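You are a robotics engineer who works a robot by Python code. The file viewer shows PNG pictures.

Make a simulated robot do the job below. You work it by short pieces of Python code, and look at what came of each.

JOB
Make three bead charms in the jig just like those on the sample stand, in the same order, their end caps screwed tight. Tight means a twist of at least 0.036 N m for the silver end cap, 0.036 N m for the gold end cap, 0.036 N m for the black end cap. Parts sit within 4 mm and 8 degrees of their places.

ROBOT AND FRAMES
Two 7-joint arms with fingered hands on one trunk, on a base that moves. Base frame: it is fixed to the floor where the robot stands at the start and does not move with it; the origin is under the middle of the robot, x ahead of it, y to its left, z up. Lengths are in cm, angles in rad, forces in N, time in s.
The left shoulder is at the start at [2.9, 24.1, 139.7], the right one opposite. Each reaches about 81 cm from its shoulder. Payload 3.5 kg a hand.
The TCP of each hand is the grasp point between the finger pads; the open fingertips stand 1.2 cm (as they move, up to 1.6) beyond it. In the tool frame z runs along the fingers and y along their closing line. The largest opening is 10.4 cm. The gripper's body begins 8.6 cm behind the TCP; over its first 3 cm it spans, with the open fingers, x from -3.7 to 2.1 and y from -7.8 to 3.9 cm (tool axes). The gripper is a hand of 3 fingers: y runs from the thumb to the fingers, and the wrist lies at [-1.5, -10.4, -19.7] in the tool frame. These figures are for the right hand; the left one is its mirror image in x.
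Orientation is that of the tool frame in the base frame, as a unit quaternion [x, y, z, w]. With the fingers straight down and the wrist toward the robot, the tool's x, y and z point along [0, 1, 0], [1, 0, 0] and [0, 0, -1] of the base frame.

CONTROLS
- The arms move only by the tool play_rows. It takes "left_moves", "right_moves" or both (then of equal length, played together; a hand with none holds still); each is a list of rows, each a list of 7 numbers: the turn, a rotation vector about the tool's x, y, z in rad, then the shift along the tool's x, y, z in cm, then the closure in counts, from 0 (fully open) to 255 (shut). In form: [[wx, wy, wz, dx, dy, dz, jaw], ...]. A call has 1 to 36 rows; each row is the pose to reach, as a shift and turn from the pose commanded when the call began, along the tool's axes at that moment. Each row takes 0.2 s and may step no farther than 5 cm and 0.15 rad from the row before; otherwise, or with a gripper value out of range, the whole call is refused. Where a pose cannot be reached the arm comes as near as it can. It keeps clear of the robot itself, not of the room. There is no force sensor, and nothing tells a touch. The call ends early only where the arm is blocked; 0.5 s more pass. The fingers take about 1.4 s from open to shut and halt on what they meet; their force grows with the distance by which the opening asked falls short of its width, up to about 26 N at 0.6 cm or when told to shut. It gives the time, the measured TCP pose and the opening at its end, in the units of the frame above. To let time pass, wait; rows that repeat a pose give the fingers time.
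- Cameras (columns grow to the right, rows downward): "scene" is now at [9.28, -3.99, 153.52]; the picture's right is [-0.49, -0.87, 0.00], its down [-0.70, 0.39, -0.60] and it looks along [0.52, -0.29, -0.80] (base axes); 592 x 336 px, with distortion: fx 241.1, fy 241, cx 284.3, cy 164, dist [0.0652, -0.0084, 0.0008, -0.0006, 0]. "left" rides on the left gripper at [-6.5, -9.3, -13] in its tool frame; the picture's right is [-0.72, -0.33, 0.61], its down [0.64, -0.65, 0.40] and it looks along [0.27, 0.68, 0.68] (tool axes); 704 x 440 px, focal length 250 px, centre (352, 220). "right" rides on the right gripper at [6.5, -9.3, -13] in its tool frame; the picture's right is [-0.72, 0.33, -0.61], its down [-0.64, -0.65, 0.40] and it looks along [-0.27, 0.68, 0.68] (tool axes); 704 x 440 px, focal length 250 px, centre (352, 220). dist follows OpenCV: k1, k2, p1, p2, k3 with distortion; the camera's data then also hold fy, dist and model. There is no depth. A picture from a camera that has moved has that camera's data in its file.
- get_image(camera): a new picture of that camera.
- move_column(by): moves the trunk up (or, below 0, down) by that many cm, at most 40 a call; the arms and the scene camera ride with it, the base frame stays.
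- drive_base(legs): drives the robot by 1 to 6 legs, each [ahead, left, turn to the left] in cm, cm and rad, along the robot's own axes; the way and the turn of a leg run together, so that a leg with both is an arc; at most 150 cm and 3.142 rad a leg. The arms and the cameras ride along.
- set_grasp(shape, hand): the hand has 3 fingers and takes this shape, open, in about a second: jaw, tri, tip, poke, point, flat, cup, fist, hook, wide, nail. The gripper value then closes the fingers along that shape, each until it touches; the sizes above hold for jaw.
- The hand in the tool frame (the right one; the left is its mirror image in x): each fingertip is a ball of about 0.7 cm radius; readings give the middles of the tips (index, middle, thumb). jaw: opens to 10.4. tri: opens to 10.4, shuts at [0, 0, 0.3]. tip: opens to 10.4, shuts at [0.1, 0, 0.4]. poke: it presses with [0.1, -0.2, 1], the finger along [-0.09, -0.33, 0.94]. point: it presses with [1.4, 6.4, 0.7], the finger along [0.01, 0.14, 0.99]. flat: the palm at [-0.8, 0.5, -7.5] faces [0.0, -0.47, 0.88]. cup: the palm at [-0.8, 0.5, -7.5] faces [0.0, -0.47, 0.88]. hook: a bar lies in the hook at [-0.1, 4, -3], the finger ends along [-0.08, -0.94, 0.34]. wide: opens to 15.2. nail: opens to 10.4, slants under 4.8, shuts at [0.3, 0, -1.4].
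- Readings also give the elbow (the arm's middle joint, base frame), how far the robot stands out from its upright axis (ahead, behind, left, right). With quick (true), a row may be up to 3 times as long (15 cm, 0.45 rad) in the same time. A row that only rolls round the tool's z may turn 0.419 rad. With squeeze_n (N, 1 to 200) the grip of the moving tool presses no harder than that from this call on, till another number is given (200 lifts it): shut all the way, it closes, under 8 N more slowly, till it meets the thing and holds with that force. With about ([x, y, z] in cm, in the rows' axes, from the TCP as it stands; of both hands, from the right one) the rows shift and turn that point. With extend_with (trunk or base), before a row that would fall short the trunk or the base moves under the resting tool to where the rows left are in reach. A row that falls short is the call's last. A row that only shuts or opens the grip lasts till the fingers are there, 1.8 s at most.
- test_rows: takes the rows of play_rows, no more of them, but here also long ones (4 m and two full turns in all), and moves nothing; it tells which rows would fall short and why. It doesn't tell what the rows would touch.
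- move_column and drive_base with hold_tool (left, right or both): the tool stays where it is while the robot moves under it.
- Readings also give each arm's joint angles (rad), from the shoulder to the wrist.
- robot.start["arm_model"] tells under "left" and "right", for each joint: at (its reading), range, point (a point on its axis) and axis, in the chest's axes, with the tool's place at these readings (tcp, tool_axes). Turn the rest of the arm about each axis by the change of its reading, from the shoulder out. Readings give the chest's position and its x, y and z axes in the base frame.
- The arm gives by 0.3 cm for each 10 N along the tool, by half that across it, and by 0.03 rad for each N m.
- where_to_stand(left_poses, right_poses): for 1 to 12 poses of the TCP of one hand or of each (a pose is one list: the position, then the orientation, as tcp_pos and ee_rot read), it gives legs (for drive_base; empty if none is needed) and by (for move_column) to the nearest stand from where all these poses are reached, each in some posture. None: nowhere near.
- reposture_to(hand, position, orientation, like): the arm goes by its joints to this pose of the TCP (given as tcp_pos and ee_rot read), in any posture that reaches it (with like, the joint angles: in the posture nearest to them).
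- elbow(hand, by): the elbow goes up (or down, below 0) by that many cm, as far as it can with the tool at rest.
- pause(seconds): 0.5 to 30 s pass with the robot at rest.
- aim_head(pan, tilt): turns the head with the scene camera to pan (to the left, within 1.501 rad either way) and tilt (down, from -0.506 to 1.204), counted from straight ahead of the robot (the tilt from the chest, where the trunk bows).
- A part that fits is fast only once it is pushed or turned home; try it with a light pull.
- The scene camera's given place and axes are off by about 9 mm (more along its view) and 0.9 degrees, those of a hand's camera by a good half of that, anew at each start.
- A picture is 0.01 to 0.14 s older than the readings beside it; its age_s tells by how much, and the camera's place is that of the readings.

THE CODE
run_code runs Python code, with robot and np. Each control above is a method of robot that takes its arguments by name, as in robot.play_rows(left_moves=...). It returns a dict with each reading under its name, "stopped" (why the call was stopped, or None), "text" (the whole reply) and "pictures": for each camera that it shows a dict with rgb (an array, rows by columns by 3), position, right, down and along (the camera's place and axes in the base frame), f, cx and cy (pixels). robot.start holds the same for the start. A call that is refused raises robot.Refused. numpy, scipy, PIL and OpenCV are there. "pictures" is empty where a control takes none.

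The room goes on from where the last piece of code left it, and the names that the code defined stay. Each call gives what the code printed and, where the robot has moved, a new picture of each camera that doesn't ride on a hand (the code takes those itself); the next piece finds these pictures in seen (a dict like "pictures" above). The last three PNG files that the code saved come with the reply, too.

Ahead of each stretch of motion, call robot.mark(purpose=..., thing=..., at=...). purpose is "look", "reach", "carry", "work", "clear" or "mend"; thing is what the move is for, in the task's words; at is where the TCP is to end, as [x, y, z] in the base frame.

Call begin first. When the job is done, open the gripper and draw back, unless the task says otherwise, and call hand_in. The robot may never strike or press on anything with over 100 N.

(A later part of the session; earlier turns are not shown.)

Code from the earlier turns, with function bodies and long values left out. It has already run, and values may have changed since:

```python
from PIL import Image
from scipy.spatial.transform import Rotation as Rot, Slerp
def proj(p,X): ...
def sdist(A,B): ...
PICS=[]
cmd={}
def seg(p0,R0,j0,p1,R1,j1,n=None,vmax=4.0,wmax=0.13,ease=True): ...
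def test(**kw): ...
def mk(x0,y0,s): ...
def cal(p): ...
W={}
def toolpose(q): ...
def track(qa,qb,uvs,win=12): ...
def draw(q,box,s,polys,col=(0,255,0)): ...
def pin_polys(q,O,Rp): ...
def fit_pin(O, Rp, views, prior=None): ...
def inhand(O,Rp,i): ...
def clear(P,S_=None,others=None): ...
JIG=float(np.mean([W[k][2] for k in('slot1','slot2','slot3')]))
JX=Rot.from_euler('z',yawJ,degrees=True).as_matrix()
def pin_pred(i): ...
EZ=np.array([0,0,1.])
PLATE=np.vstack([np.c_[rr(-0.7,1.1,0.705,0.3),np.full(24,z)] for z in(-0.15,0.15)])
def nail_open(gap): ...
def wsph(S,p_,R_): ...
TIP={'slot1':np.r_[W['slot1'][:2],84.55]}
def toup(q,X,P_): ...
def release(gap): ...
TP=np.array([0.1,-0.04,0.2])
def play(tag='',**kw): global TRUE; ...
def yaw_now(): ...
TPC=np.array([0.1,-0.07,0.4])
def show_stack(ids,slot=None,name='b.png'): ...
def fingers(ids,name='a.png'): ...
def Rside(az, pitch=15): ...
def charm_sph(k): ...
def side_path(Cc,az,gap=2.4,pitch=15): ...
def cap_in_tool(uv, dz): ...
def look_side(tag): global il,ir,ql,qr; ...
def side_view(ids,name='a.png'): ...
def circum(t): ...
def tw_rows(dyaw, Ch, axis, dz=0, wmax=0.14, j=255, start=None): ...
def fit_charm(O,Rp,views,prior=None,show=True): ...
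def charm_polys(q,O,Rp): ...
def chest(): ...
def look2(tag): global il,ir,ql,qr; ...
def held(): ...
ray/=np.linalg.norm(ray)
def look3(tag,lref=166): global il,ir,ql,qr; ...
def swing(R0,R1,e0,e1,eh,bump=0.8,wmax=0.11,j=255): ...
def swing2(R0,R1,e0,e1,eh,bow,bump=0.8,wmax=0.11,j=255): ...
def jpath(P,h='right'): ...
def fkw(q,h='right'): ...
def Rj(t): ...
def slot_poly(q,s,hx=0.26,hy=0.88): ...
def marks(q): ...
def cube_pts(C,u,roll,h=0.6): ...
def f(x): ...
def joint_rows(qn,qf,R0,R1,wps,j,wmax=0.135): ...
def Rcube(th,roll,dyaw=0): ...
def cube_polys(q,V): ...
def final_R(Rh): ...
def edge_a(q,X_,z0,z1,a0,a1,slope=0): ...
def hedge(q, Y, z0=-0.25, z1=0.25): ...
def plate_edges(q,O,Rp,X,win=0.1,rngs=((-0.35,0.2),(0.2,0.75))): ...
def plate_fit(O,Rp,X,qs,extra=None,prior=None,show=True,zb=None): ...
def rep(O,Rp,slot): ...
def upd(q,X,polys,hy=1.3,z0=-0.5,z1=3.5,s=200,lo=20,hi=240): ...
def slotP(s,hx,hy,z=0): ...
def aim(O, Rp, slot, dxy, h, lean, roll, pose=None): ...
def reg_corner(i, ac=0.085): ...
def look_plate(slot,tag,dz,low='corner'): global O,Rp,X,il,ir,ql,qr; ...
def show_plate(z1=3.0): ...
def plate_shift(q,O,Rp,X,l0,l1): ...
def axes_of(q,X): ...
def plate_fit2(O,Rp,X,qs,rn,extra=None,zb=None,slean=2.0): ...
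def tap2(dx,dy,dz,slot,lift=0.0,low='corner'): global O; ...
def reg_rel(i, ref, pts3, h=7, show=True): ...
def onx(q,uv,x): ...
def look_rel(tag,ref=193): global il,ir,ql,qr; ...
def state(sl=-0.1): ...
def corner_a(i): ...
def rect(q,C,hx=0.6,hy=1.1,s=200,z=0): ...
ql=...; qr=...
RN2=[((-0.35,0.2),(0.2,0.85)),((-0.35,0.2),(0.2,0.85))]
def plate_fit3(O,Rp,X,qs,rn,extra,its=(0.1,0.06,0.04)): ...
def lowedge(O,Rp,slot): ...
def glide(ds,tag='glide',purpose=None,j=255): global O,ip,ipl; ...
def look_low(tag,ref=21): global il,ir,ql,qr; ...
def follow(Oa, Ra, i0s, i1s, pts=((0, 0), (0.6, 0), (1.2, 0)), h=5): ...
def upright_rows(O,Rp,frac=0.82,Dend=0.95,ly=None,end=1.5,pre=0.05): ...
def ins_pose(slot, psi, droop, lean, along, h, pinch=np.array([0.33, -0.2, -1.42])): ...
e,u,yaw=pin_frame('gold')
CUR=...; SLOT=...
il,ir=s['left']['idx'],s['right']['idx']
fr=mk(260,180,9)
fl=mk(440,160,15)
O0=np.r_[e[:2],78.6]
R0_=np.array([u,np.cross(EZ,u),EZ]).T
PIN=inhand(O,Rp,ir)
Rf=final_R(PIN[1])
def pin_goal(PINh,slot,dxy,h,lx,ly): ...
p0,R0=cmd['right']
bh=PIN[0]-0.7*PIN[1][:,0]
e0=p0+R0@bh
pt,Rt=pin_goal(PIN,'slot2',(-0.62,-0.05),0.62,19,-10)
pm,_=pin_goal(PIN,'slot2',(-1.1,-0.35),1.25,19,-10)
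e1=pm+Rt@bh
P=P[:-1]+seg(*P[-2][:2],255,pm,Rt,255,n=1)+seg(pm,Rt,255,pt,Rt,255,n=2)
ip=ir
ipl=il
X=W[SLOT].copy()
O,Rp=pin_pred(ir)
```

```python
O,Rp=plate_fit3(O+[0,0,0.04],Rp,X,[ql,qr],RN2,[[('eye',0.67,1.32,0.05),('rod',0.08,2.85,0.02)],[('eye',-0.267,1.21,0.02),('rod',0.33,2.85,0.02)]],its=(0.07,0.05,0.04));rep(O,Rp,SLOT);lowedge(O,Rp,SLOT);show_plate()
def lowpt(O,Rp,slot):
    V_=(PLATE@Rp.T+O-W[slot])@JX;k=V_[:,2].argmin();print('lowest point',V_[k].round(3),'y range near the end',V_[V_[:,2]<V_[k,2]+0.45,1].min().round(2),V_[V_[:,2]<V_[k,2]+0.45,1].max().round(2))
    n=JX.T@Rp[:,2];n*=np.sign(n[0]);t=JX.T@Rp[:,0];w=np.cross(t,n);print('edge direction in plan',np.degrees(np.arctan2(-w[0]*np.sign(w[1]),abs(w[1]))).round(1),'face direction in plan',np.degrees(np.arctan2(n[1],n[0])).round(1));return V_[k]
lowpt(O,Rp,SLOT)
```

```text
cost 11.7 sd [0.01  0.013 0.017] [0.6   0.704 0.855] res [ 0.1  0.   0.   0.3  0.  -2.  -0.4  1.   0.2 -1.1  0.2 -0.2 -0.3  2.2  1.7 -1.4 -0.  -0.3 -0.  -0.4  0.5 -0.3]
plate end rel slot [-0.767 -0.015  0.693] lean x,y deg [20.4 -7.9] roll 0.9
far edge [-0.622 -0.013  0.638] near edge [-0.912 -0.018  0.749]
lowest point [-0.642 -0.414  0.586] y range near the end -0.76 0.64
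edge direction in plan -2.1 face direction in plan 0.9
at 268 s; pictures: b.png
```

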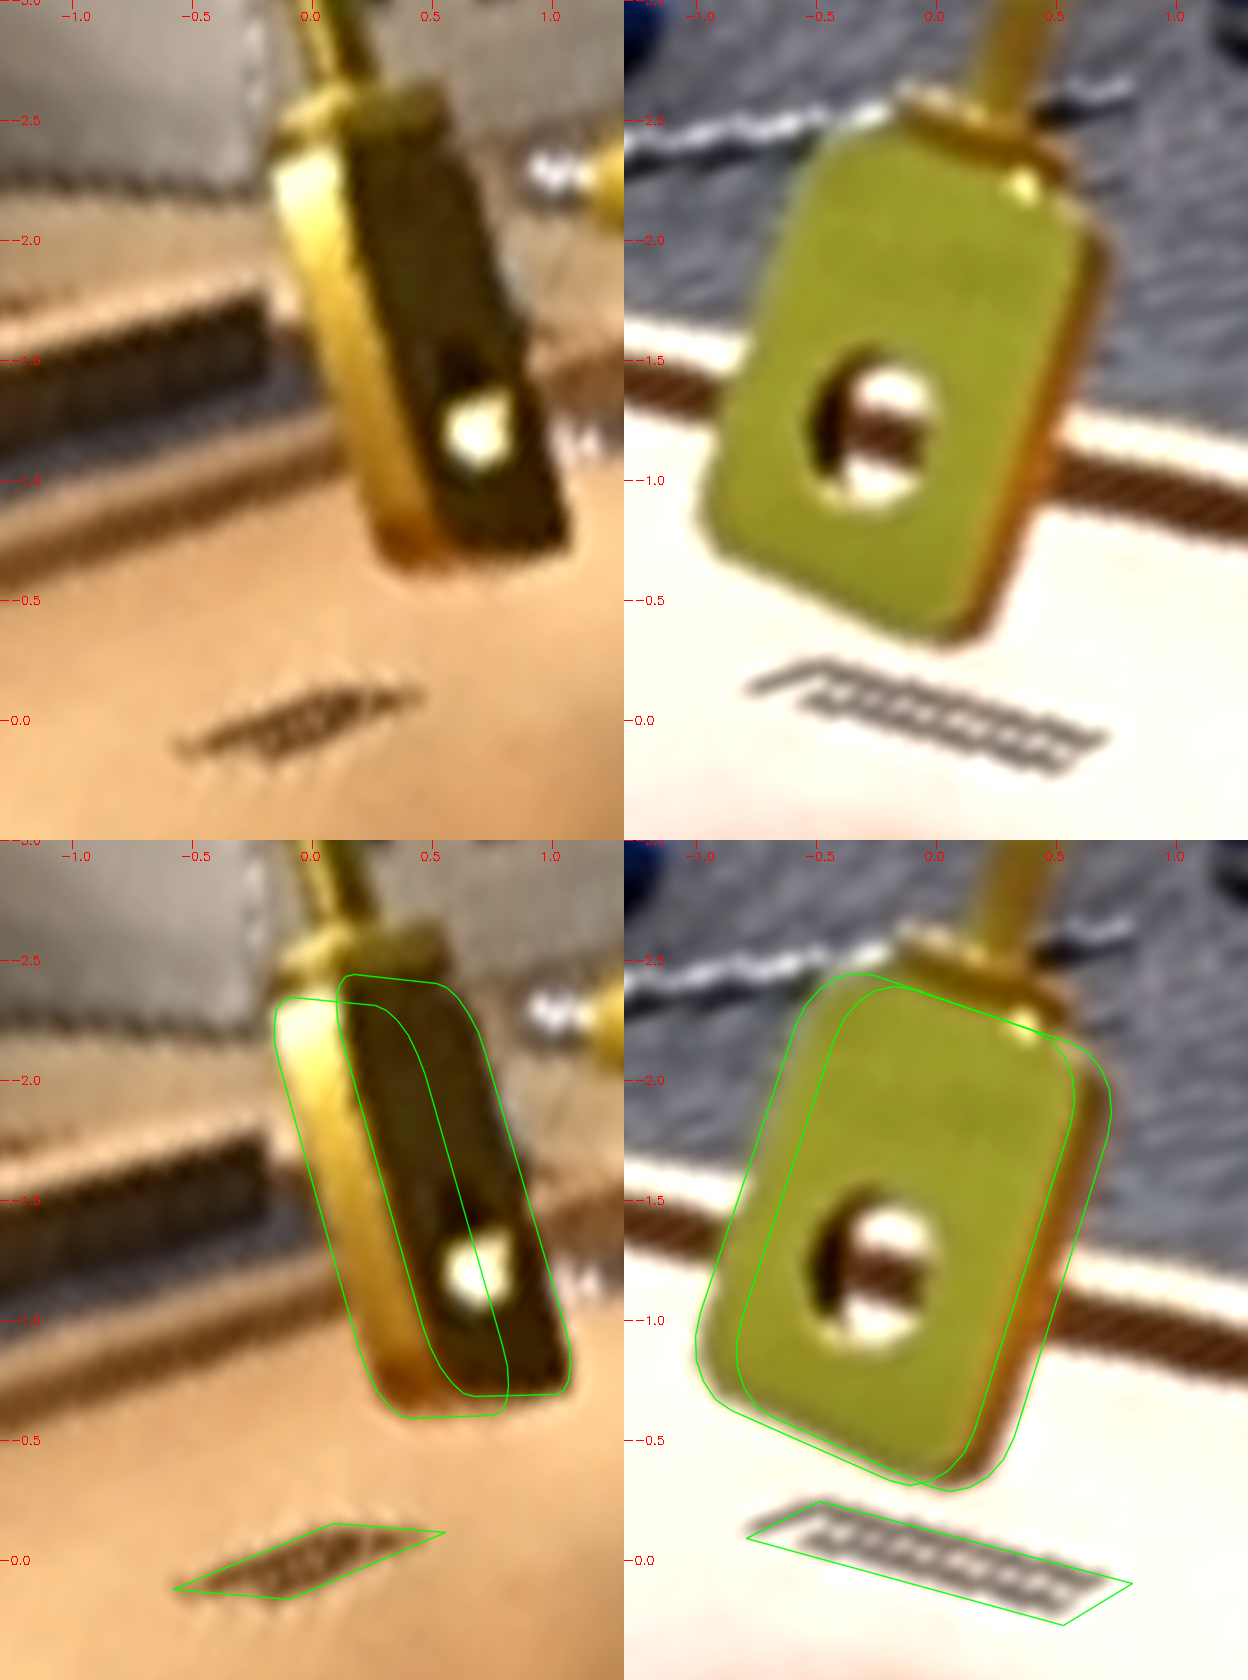

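```python
def refit(Oa,extra=None,its=(0.07,0.05,0.04),rn=None):
    # carry the plate along with the hand as the camera saw it move, then fit edges
    global O,Rp
    (pa,Ra),(pb,Rb)=toolpose(ip),toolpose(ir);O1=pb+Rb@Ra.T@(Oa-pa);R1=Rb@Ra.T@Rp
    t=track(PICS[ip],PICS[ir],np.array([proj(cal(ip),Oa),proj(cal(ip),Oa+Rp[:,0]*1.3)]),7);print('in-hand px',t.round(2).tolist())
    sg=np.sign((qr['position']-O1)@R1[:,2]);u_=proj(qr,O1+R1[:,2]*0.15*sg)+(t[0,:2] if t[0,2]>0.8 else 0);o,v=ray(qr,u_);a,z=toup(qr,X,o+v*15)[0]
    O,Rp=plate_fit3(O1,R1,X,[ql,qr],rn or RN2,extra or [[],[('eye',a,z,0.015)]],its);rep(O,Rp,SLOT);lowpt(O,Rp,SLOT);show_plate()
Oa=O.copy();glide([(0.2,0.04,-0.13),(0.41,0.07,-0.32),(0.53,0.08,-0.45)]);look_low('glide',239);refit(Oa)
```

```text
glide right t 269.1 pos [ 51.47 -27.9   82.65] err [-0.124  0.022  0.012] roterr [-0.    -0.004  0.003] gap 0.01 q [0.845, 1.176, -1.412, 2.327, -0.518, -0.614, 0.391]
reg 240 left 23 med 0.17 max 1.84 [ 0.003  0.006 -0.008] [-0.242  0.169 -0.226]
reg 241 right 8 med 0.11 max 0.44 [ 0.019 -0.08  -0.011] [0.658 0.06  0.495]
240 241 [[0.41, 0.35, -1.37], [-0.86, -0.34, -5.74], [0.38, -0.72, -1.55]] hand moved [ 0.56   0.086 -0.375]
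in-hand px [[1.44, 0.89, 0.8], [0.54, -0.33, 0.85]]
cost 11.0 sd [0.01  0.012 0.014] [0.677 1.447 1.938] res [-0.   0.6  0.4  0.2 -0.6 -1.1 -1.5 -2.2 -0.4 -0.3  2.1  1.7 -0.   0.   0.  -0.  -0.   0. ]
plate end rel slot [-0.212  0.065  0.32 ] lean x,y deg [20.3 -7.7] roll 1.0
lowest point [-0.085 -0.334  0.214] y range near the end -0.68 0.73
edge direction in plan -1.9 face direction in plan 1.0
at 269 s; pictures: scene, b.png
```

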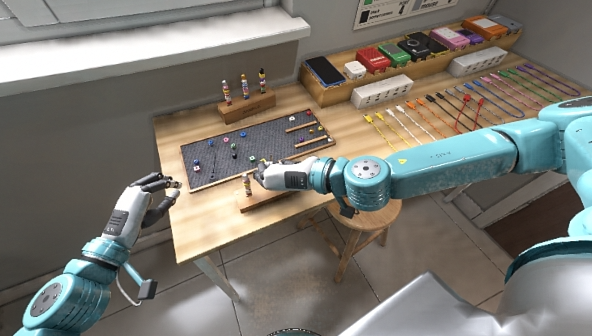

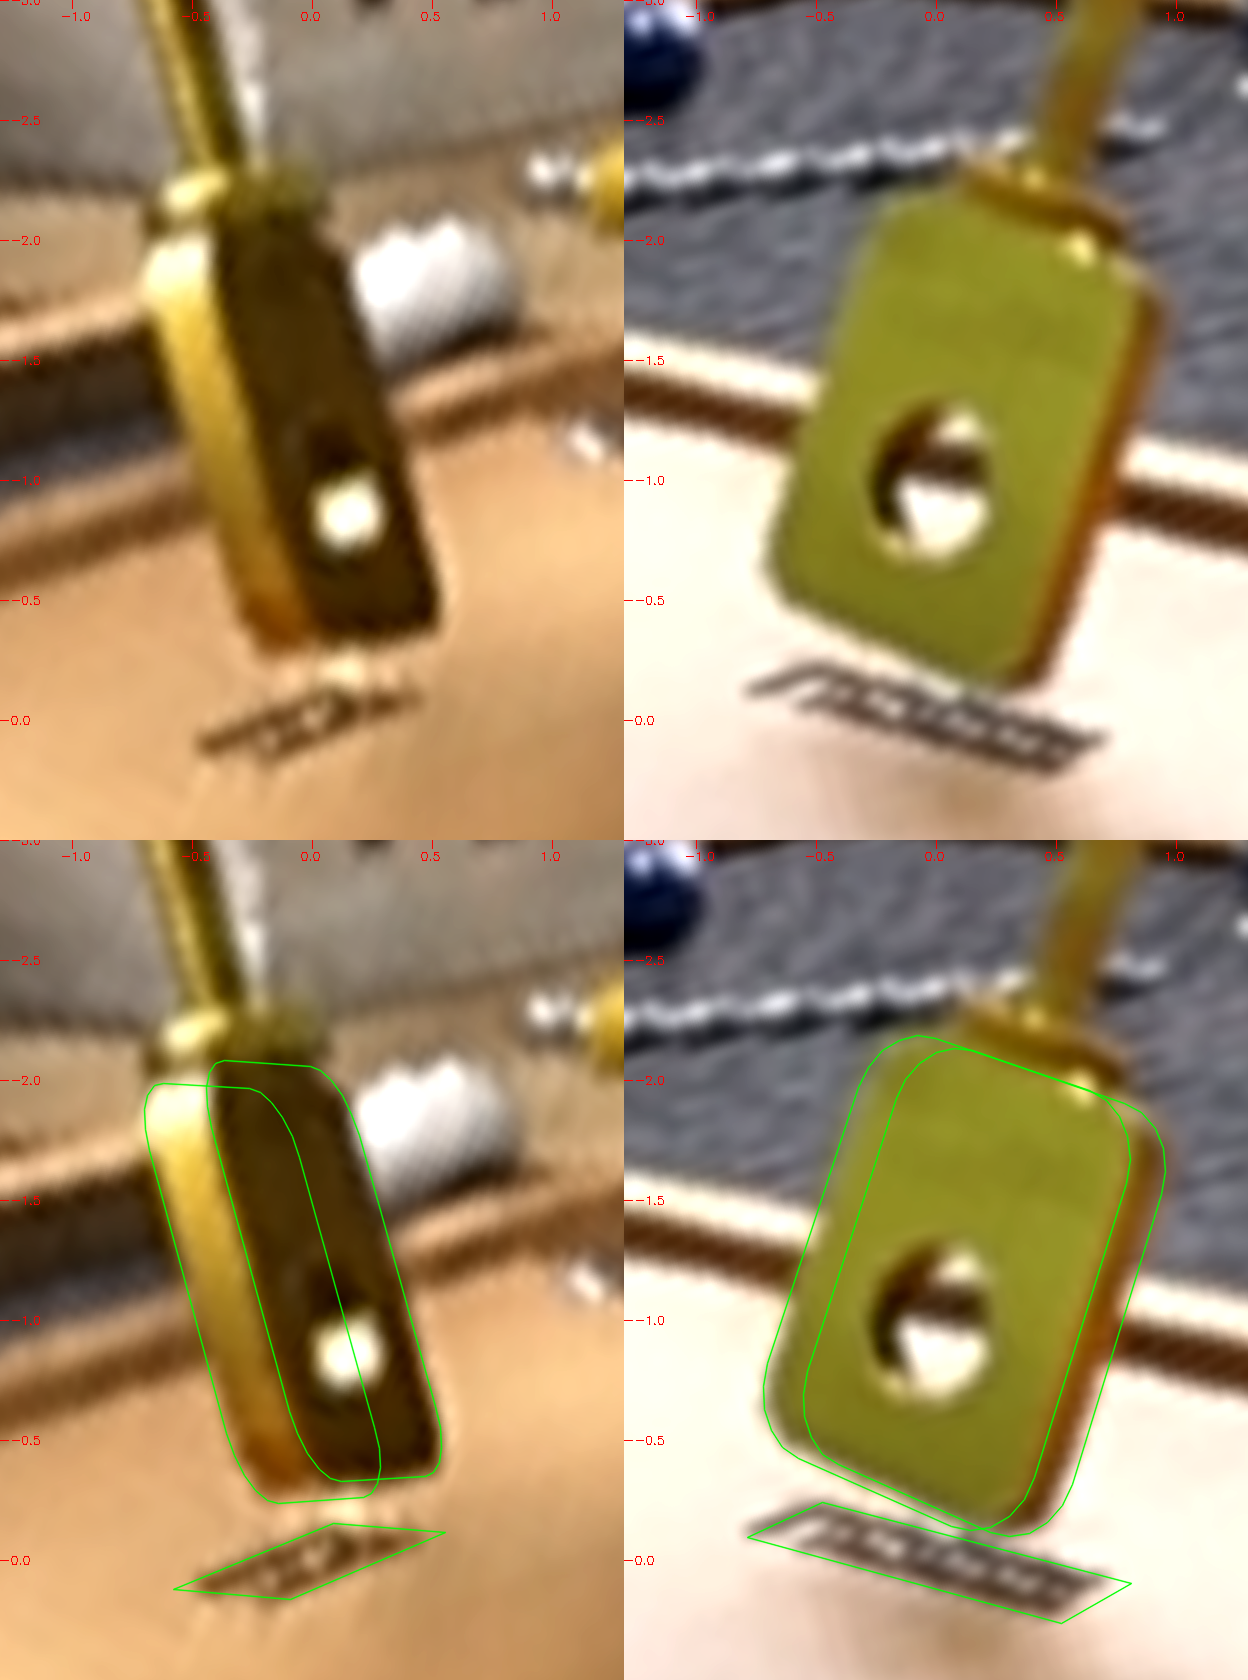

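```python
Oa=O.copy();glide([(0.09,0,-0.2),(0.24,0,-0.39),(0.34,0,-0.52)]);look_low('glide',239);refit(Oa,rn=[((-0.15,0.3),(0.3,0.85))]*2)
```

```text
glide right t 269.9 pos [ 51.75 -28.12  82.16] err [-0.182 -0.165  0.042] roterr [-0.002 -0.003  0.002] gap 0.01 q [0.838, 1.166, -1.408, 2.302, -0.532, -0.602, 0.401]
reg 242 left 23 med 0.15 max 1.98 [ 0.018 -0.004 -0.003] [-0.162 -0.097 -0.07 ]
reg 243 right 6 med 0.06 max 0.15 [0.116 0.004 0.002] [-0.434  0.466  0.755]
242 243 [[0.41, 0.35, -1.37], [-0.86, -0.34, -5.74], [0.38, -0.72, -1.55]] hand moved [ 0.375 -0.048 -0.503]
in-hand px [[nan, nan, 0.0], [-0.42, -0.13, 0.72]]
cost 8.7 sd [0.016 0.012 0.015] [0.954 2.921 2.057] res [-0.1  1.1  1.4 -1.1 -1.9  0.9  0.3 -0.1 -0.3 -0.5  0.1  0.1  0.6  0.   1.5]
plate end rel slot [ 0.107  0.017 -0.163] lean x,y deg [21.7 -7.6] roll 9.4
lowest point [ 0.296 -0.449 -0.293] y range near the end -0.74 0.69
edge direction in plan 5.4 face direction in plan 9.4
at 270 s; pictures: scene, b.png
```

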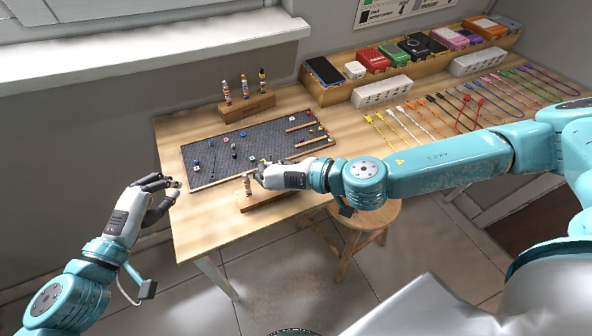

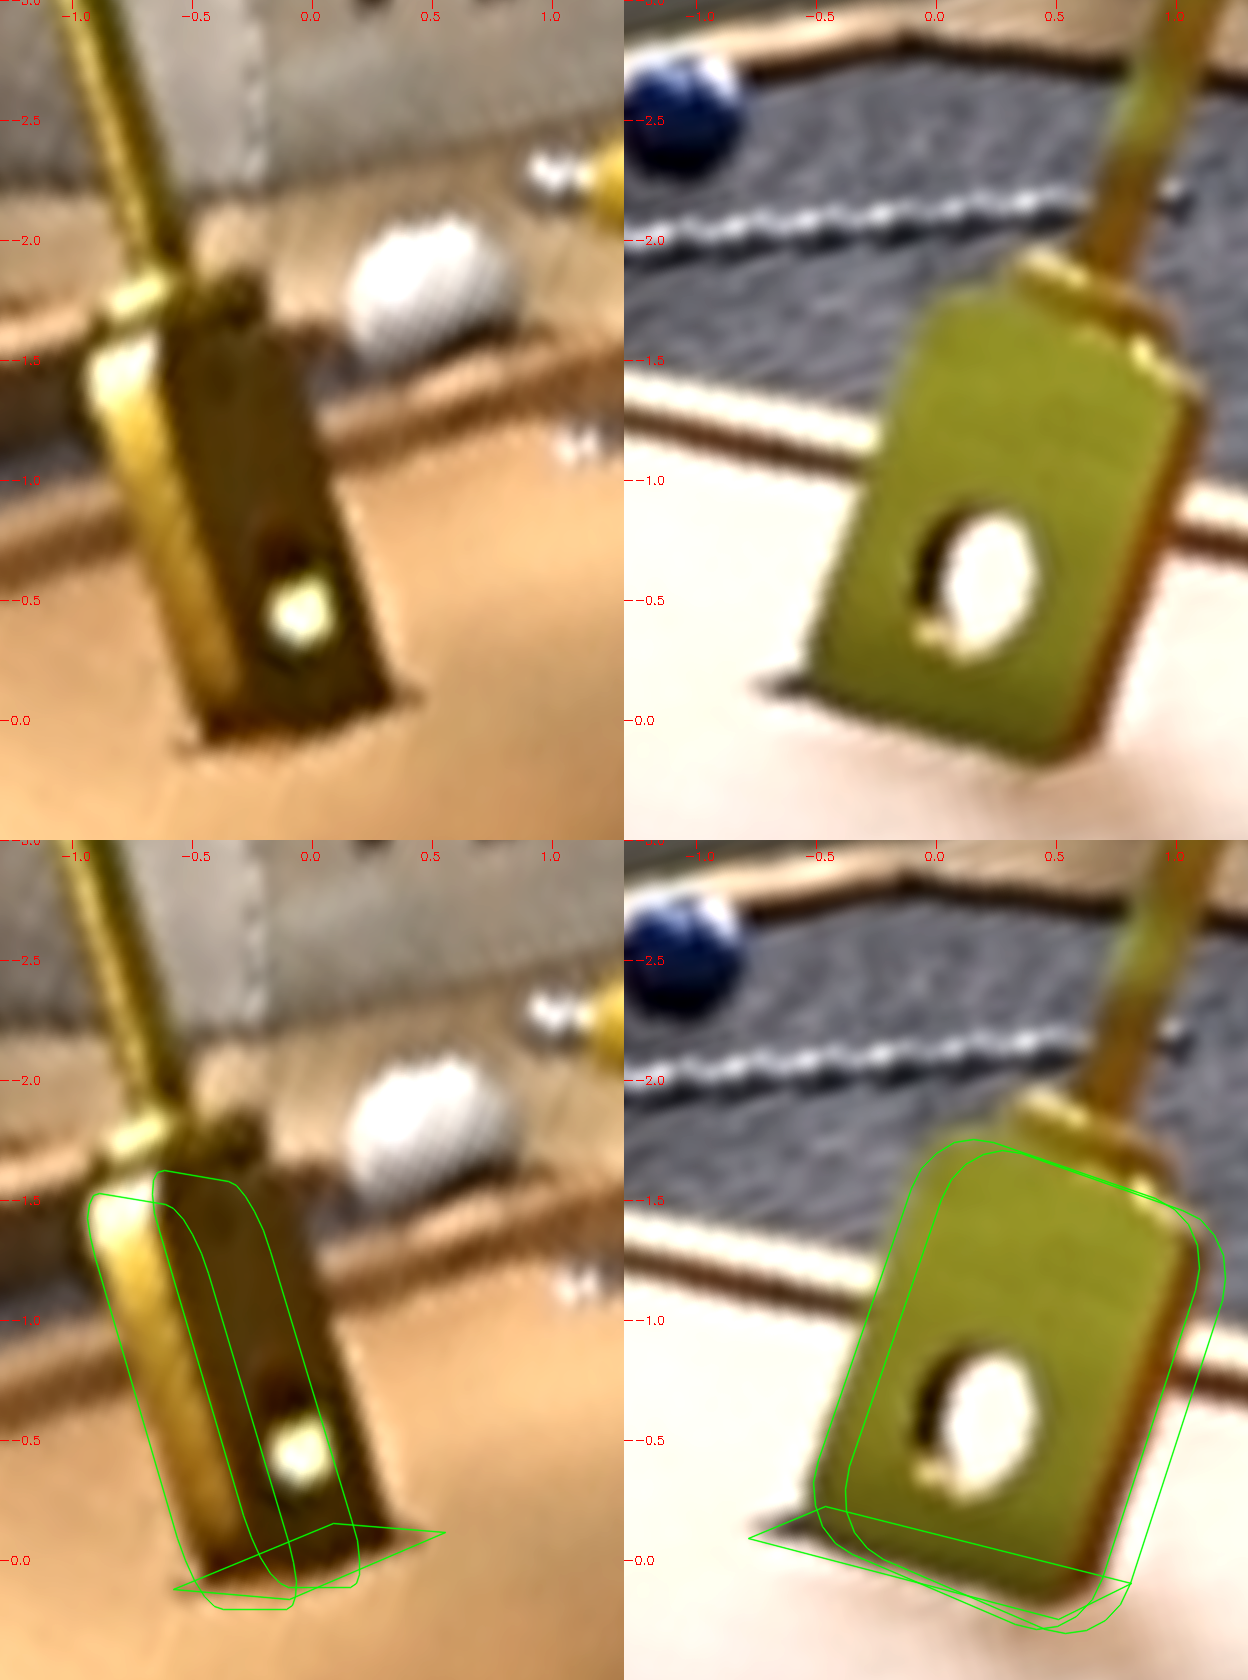

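```python
(pa,Ra),(pb,Rb)=toolpose(ip),toolpose(ir);Rp0=pin_pred(239)[1]
O,Rp=plate_fit3(Oa+JX@np.array([0.2,-0.04,-0.44]),Rot.from_rotvec(JX@np.radians([-1.7,2.5,-2.5])).as_matrix()@Rp0,X,[ql,qr],[((-0.15,0.3),(0.3,0.85))]*2,[[('eye',-0.07,0.56,0.05),('rod',-0.89,2.85,0.015)],[('eye',0.16,0.583,0.02),('rod',0.98,2.85,0.015)]],its=(0.06,0.04,0.04));rep(O,Rp,SLOT);lowpt(O,Rp,SLOT);show_plate()
print(inhand(O,Rp,ir));P=upright_rows(O,Rp,frac=0.93,Dend=1.05,ly=0,end=0.5);print(clear(P,S_=nail_open(0),others=charm_sph('slot1')));test(right=P)
Image.fromarray(np.hstack([upd(cal(i),W['slot1'],[],z1=8.7,s=105) for i in(230,ipl,il)])).save('a.png')
```

```text
cost 12.8 sd [0.011 0.012 0.017] [0.661 0.413 0.478] res [ 0.3  0.3  0.3  0.6 -1.4 -1.4 -0.6  0.5 -0.  -0.7 -1.3 -0.  -0.3  2.8  1.9 -0.9  0.  -0.  -0.1 -0.1  0.1  0.2]
plate end rel slot [ 0.022  0.025 -0.137] lean x,y deg [21.1 -7.8] roll 0.8
lowest point [ 0.146 -0.374 -0.246] y range near the end -0.72 0.68
edge direction in plan -2.2 face direction in plan 0.8
in hand eye [ 5.342 -0.18  -0.438] axes [[-0.99, -0.005, -0.139], [-0.0, 0.999, -0.037], [0.139, -0.037, -0.99]] rod at fingers [ 0.35  -0.207 -1.136] along 5.04
(array([ 5.342, -0.18 , -0.438]), array([[-0.99 , -0.   ,  0.139],
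       [-0.005,  0.999, -0.037],
       [-0.139, -0.037, -0.99 ]]))
18.8 0.26 [ 51.67 -27.93  82.16]
13.8 0.31 [ 51.22 -27.88  82.35]
10 0.39 [ 50.86 -27.85  82.43]
6 0.56 [ 50.48 -27.81  82.39]
3.5 0.87 [ 50.23 -27.79  82.16]
2 0.9 [ 50.08 -27.77  82.16]
0.5 1.05 [ 49.93 -27.76  82.05]
[[ 4.1  4.1  4.1  3.9  3.6  3.5  3.4]
 [14.9 15.1 15.2 15.4 15.5 15.5 15.6]
 [ 0.3  0.2  0.3  0.5  0.6  0.7  0.8]]
every row is in reach
right fingertips at the last pose, as now bent (base frame): [[48.5, -27.2, 81.9], [44.4, -27.6, 83.9], [48.2, -28.4, 81.9]]
at 270 s; pictures: scene, b.png, a.png
```

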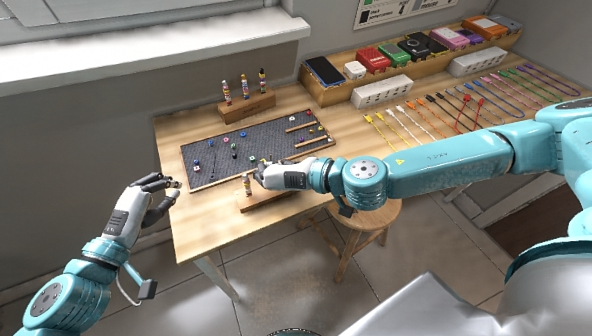

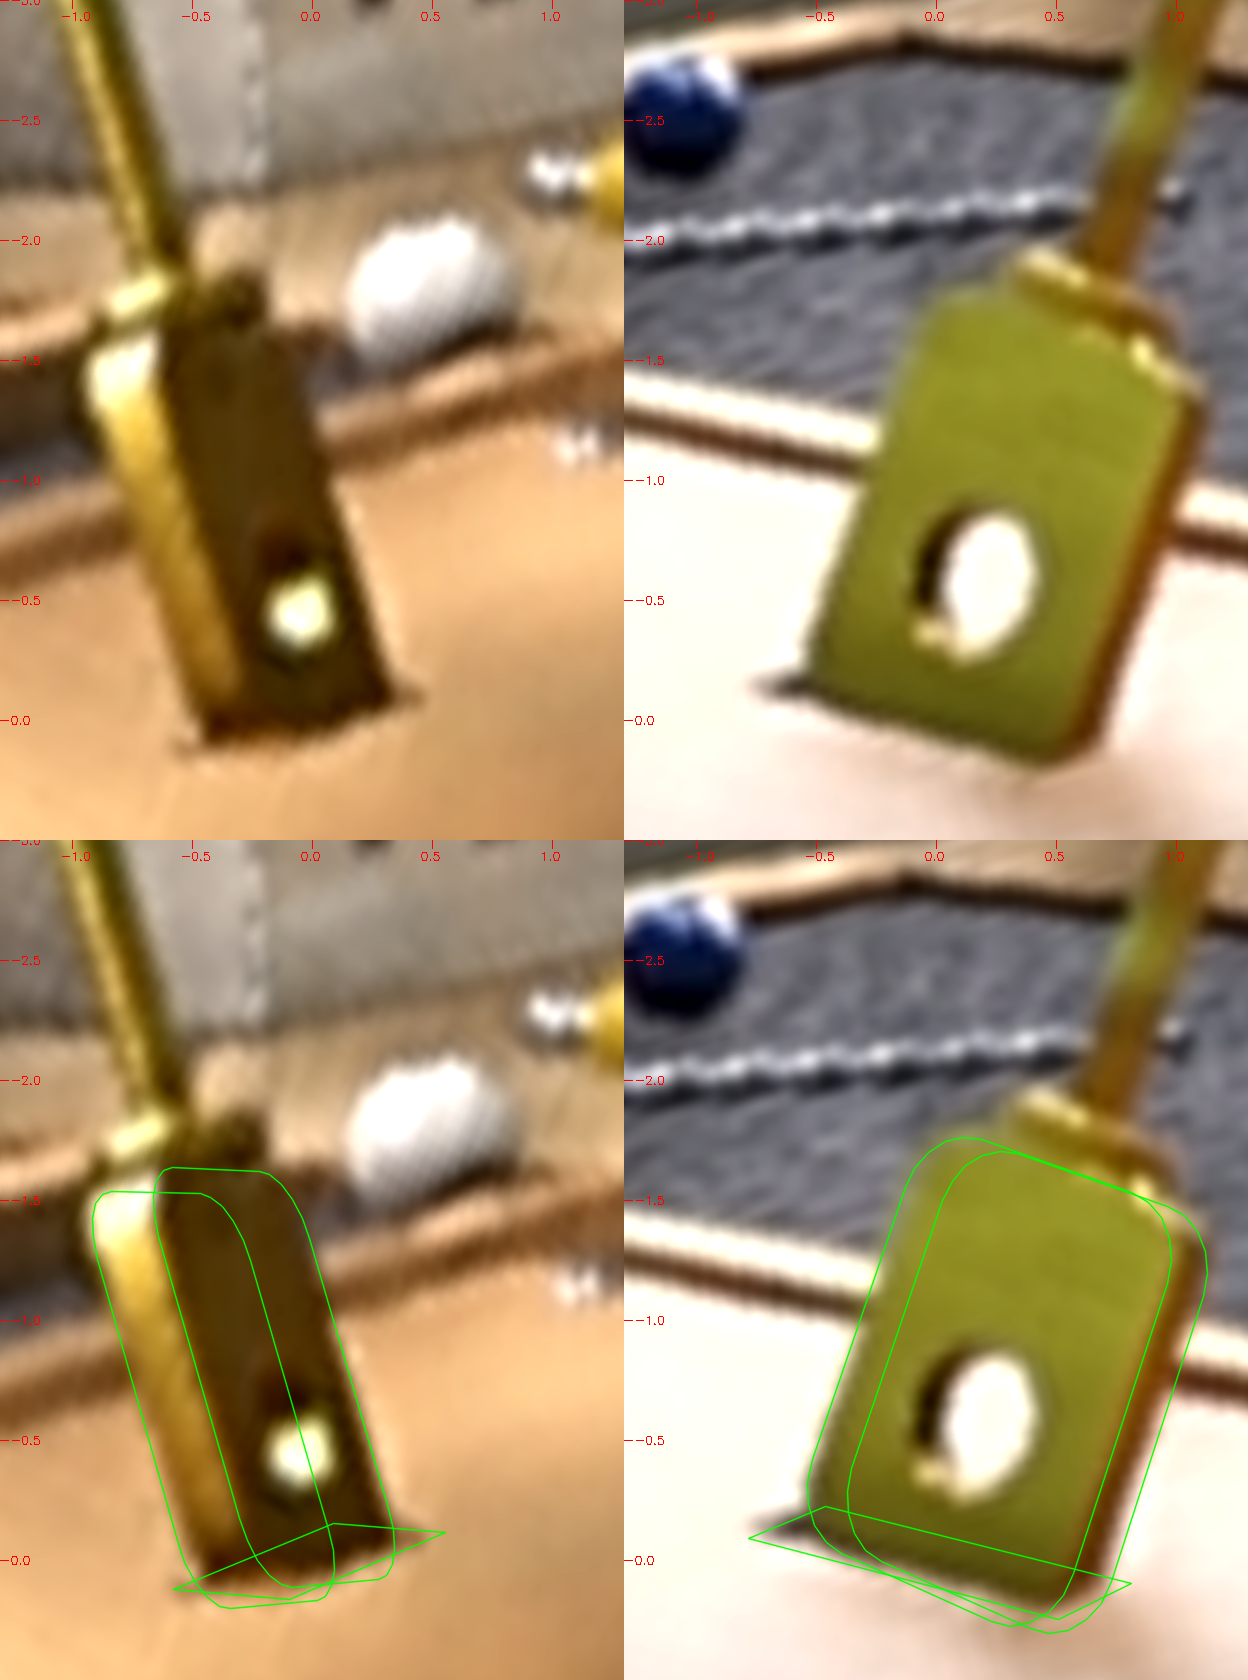

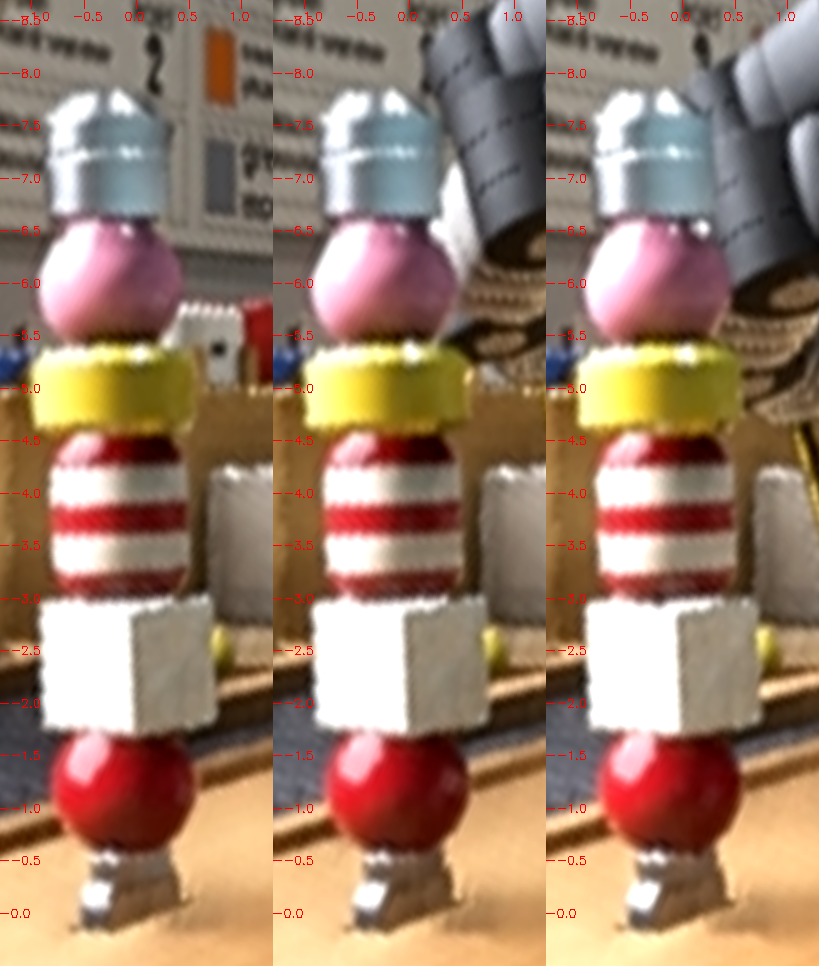

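```python
def upright2(O,Rp,sched,frac=0.93,dly=0):
    p0,R0=cmd['right'];b=O-0.7*Rp[:,0];t=JX.T@Rp[:,0];th0=np.degrees(np.arctan2(t[0],t[2]));D0=JIG-b[2];g=p0+R0@np.array([0.35,-0.2,-1.2]);P=[]
    for th,D in sched:
        f=(th0-th)/th0;rv=JX@np.radians([dly*f,th-th0,0]);dR=Rot.from_rotvec(rv).as_matrix();dH=Rot.from_rotvec(rv*frac).as_matrix();gn=b+dR@(g-b)-[0,0,max(D,D0)-D0]
        P.append((gn+dH@(p0-g),dH@R0,255))
    return P
P=upright2(O,Rp,[(18.5,0.19),(14,0.25),(9.5,0.34),(6,0.46),(4,0.58)],dly=-1)
ip=ir;ipl=il;robot.mark(purpose='carry',thing=CUR,at=[float(v) for v in P[-1][0]]);play('upright',right=P);look_low('upright',21)
PIN=inhand(O,Rp,ip);O,Rp=pin_pred(ir);rep(O,Rp,SLOT);show_plate()
```

```text
upright right t 271.5 pos [ 50.18 -27.74  82.31] err [-0.108 -0.025 -0.132] roterr [-0.002 -0.005  0.003] gap 0.01 q [0.625, 1.119, -1.4, 2.246, -1.161, -0.728, 0.606]
reg 244 left 23 med 0.12 max 0.71 [ 0.01  -0.003 -0.001] [-0.285 -0.059  0.156]
reg 245 right 6 med 0.33 max 0.43 [-0.003  0.024  0.068] [-0.531  0.286  0.672]
244 245 [[0.41, 0.35, -1.37], [-0.86, -0.34, -5.74], [0.38, -0.72, -1.55]] hand moved [-1.722  0.064  0.179]
in hand eye [ 5.342 -0.18  -0.438] axes [[-0.99, -0.005, -0.139], [-0.0, 0.999, -0.037], [0.139, -0.037, -0.99]] rod at fingers [ 0.35  -0.207 -1.136] along 5.04
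plate end rel slot [-0.109  0.011 -0.7  ] lean x,y deg [ 5. -7.] roll 0.7
at 272 s; pictures: scene, b.png
```

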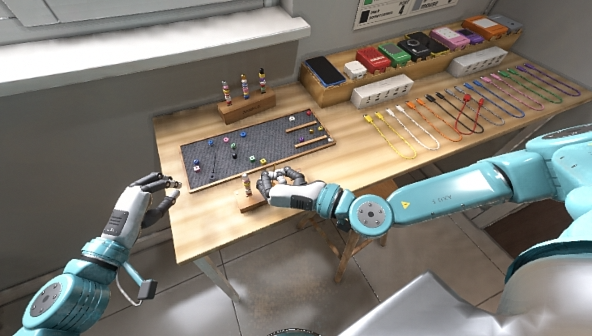

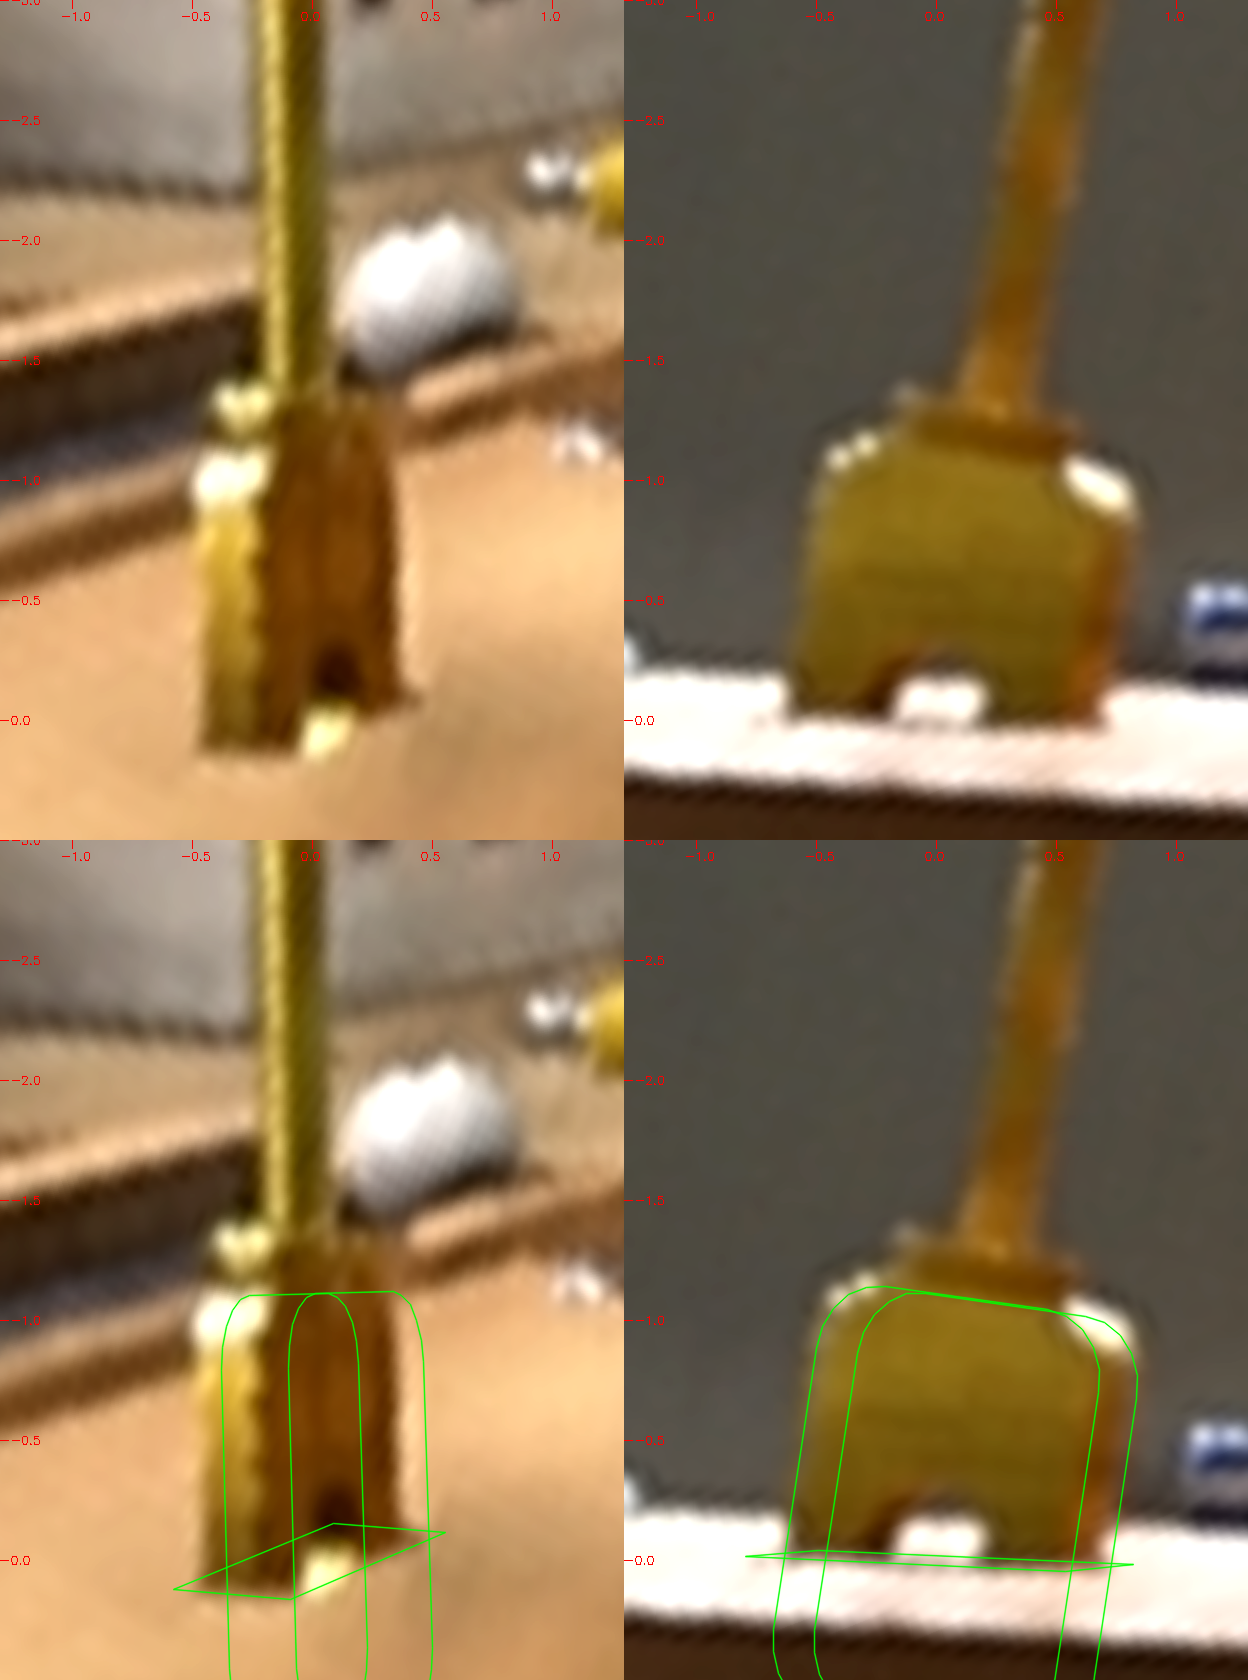

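```python
glide([(-0.17,0.03,-0.07),(-0.3,0.08,-0.24),(-0.35,0.13,-0.45),(-0.36,0.15,-0.58)],tag='sink');release(1.1);look_low('released',21)
Image.fromarray(np.hstack([upd(q,W[s_],[],z1=8.7,s=105) for q,s_ in((ql,'slot1'),(ql,'slot2'),(qr,'slot2'))])).save('a.png')
print(TIP,TP,TPC)
```

```text
sink right t 272.6 pos [ 49.93 -27.5   81.92] err [-0.014  0.03   0.058] roterr [-0.002 -0.005  0.003] gap 0.01 q [0.614, 1.108, -1.401, 2.236, -1.176, -0.733, 0.609]
release right t 273.8 pos [ 49.91 -27.56  81.92] err [-0.034 -0.03   0.058] roterr [-0.002 -0.005  0.003] gap 0.99 q [0.614, 1.107, -1.401, 2.234, -1.178, -0.733, 0.611]
reg 246 left 23 med 0.06 max 0.55 [-0.002 -0.005 -0.009] [-0.124  0.033 -0.159]
reg 247 right 6 med 0.15 max 0.47 [-0.056  0.006 -0.1  ] [-1.433 -1.157  0.077]
246 247 [[0.35, 1.27, -1.33], [-0.84, -0.37, -5.03], [0.15, -1.39, -1.48]] hand moved [-0.231  0.185 -0.528]
{'slot1': array([ 49.198, -21.506,  84.55 ])} [ 0.1  -0.04  0.2 ] [ 0.1  -0.07  0.4 ]
at 274 s; pictures: scene, a.png
```

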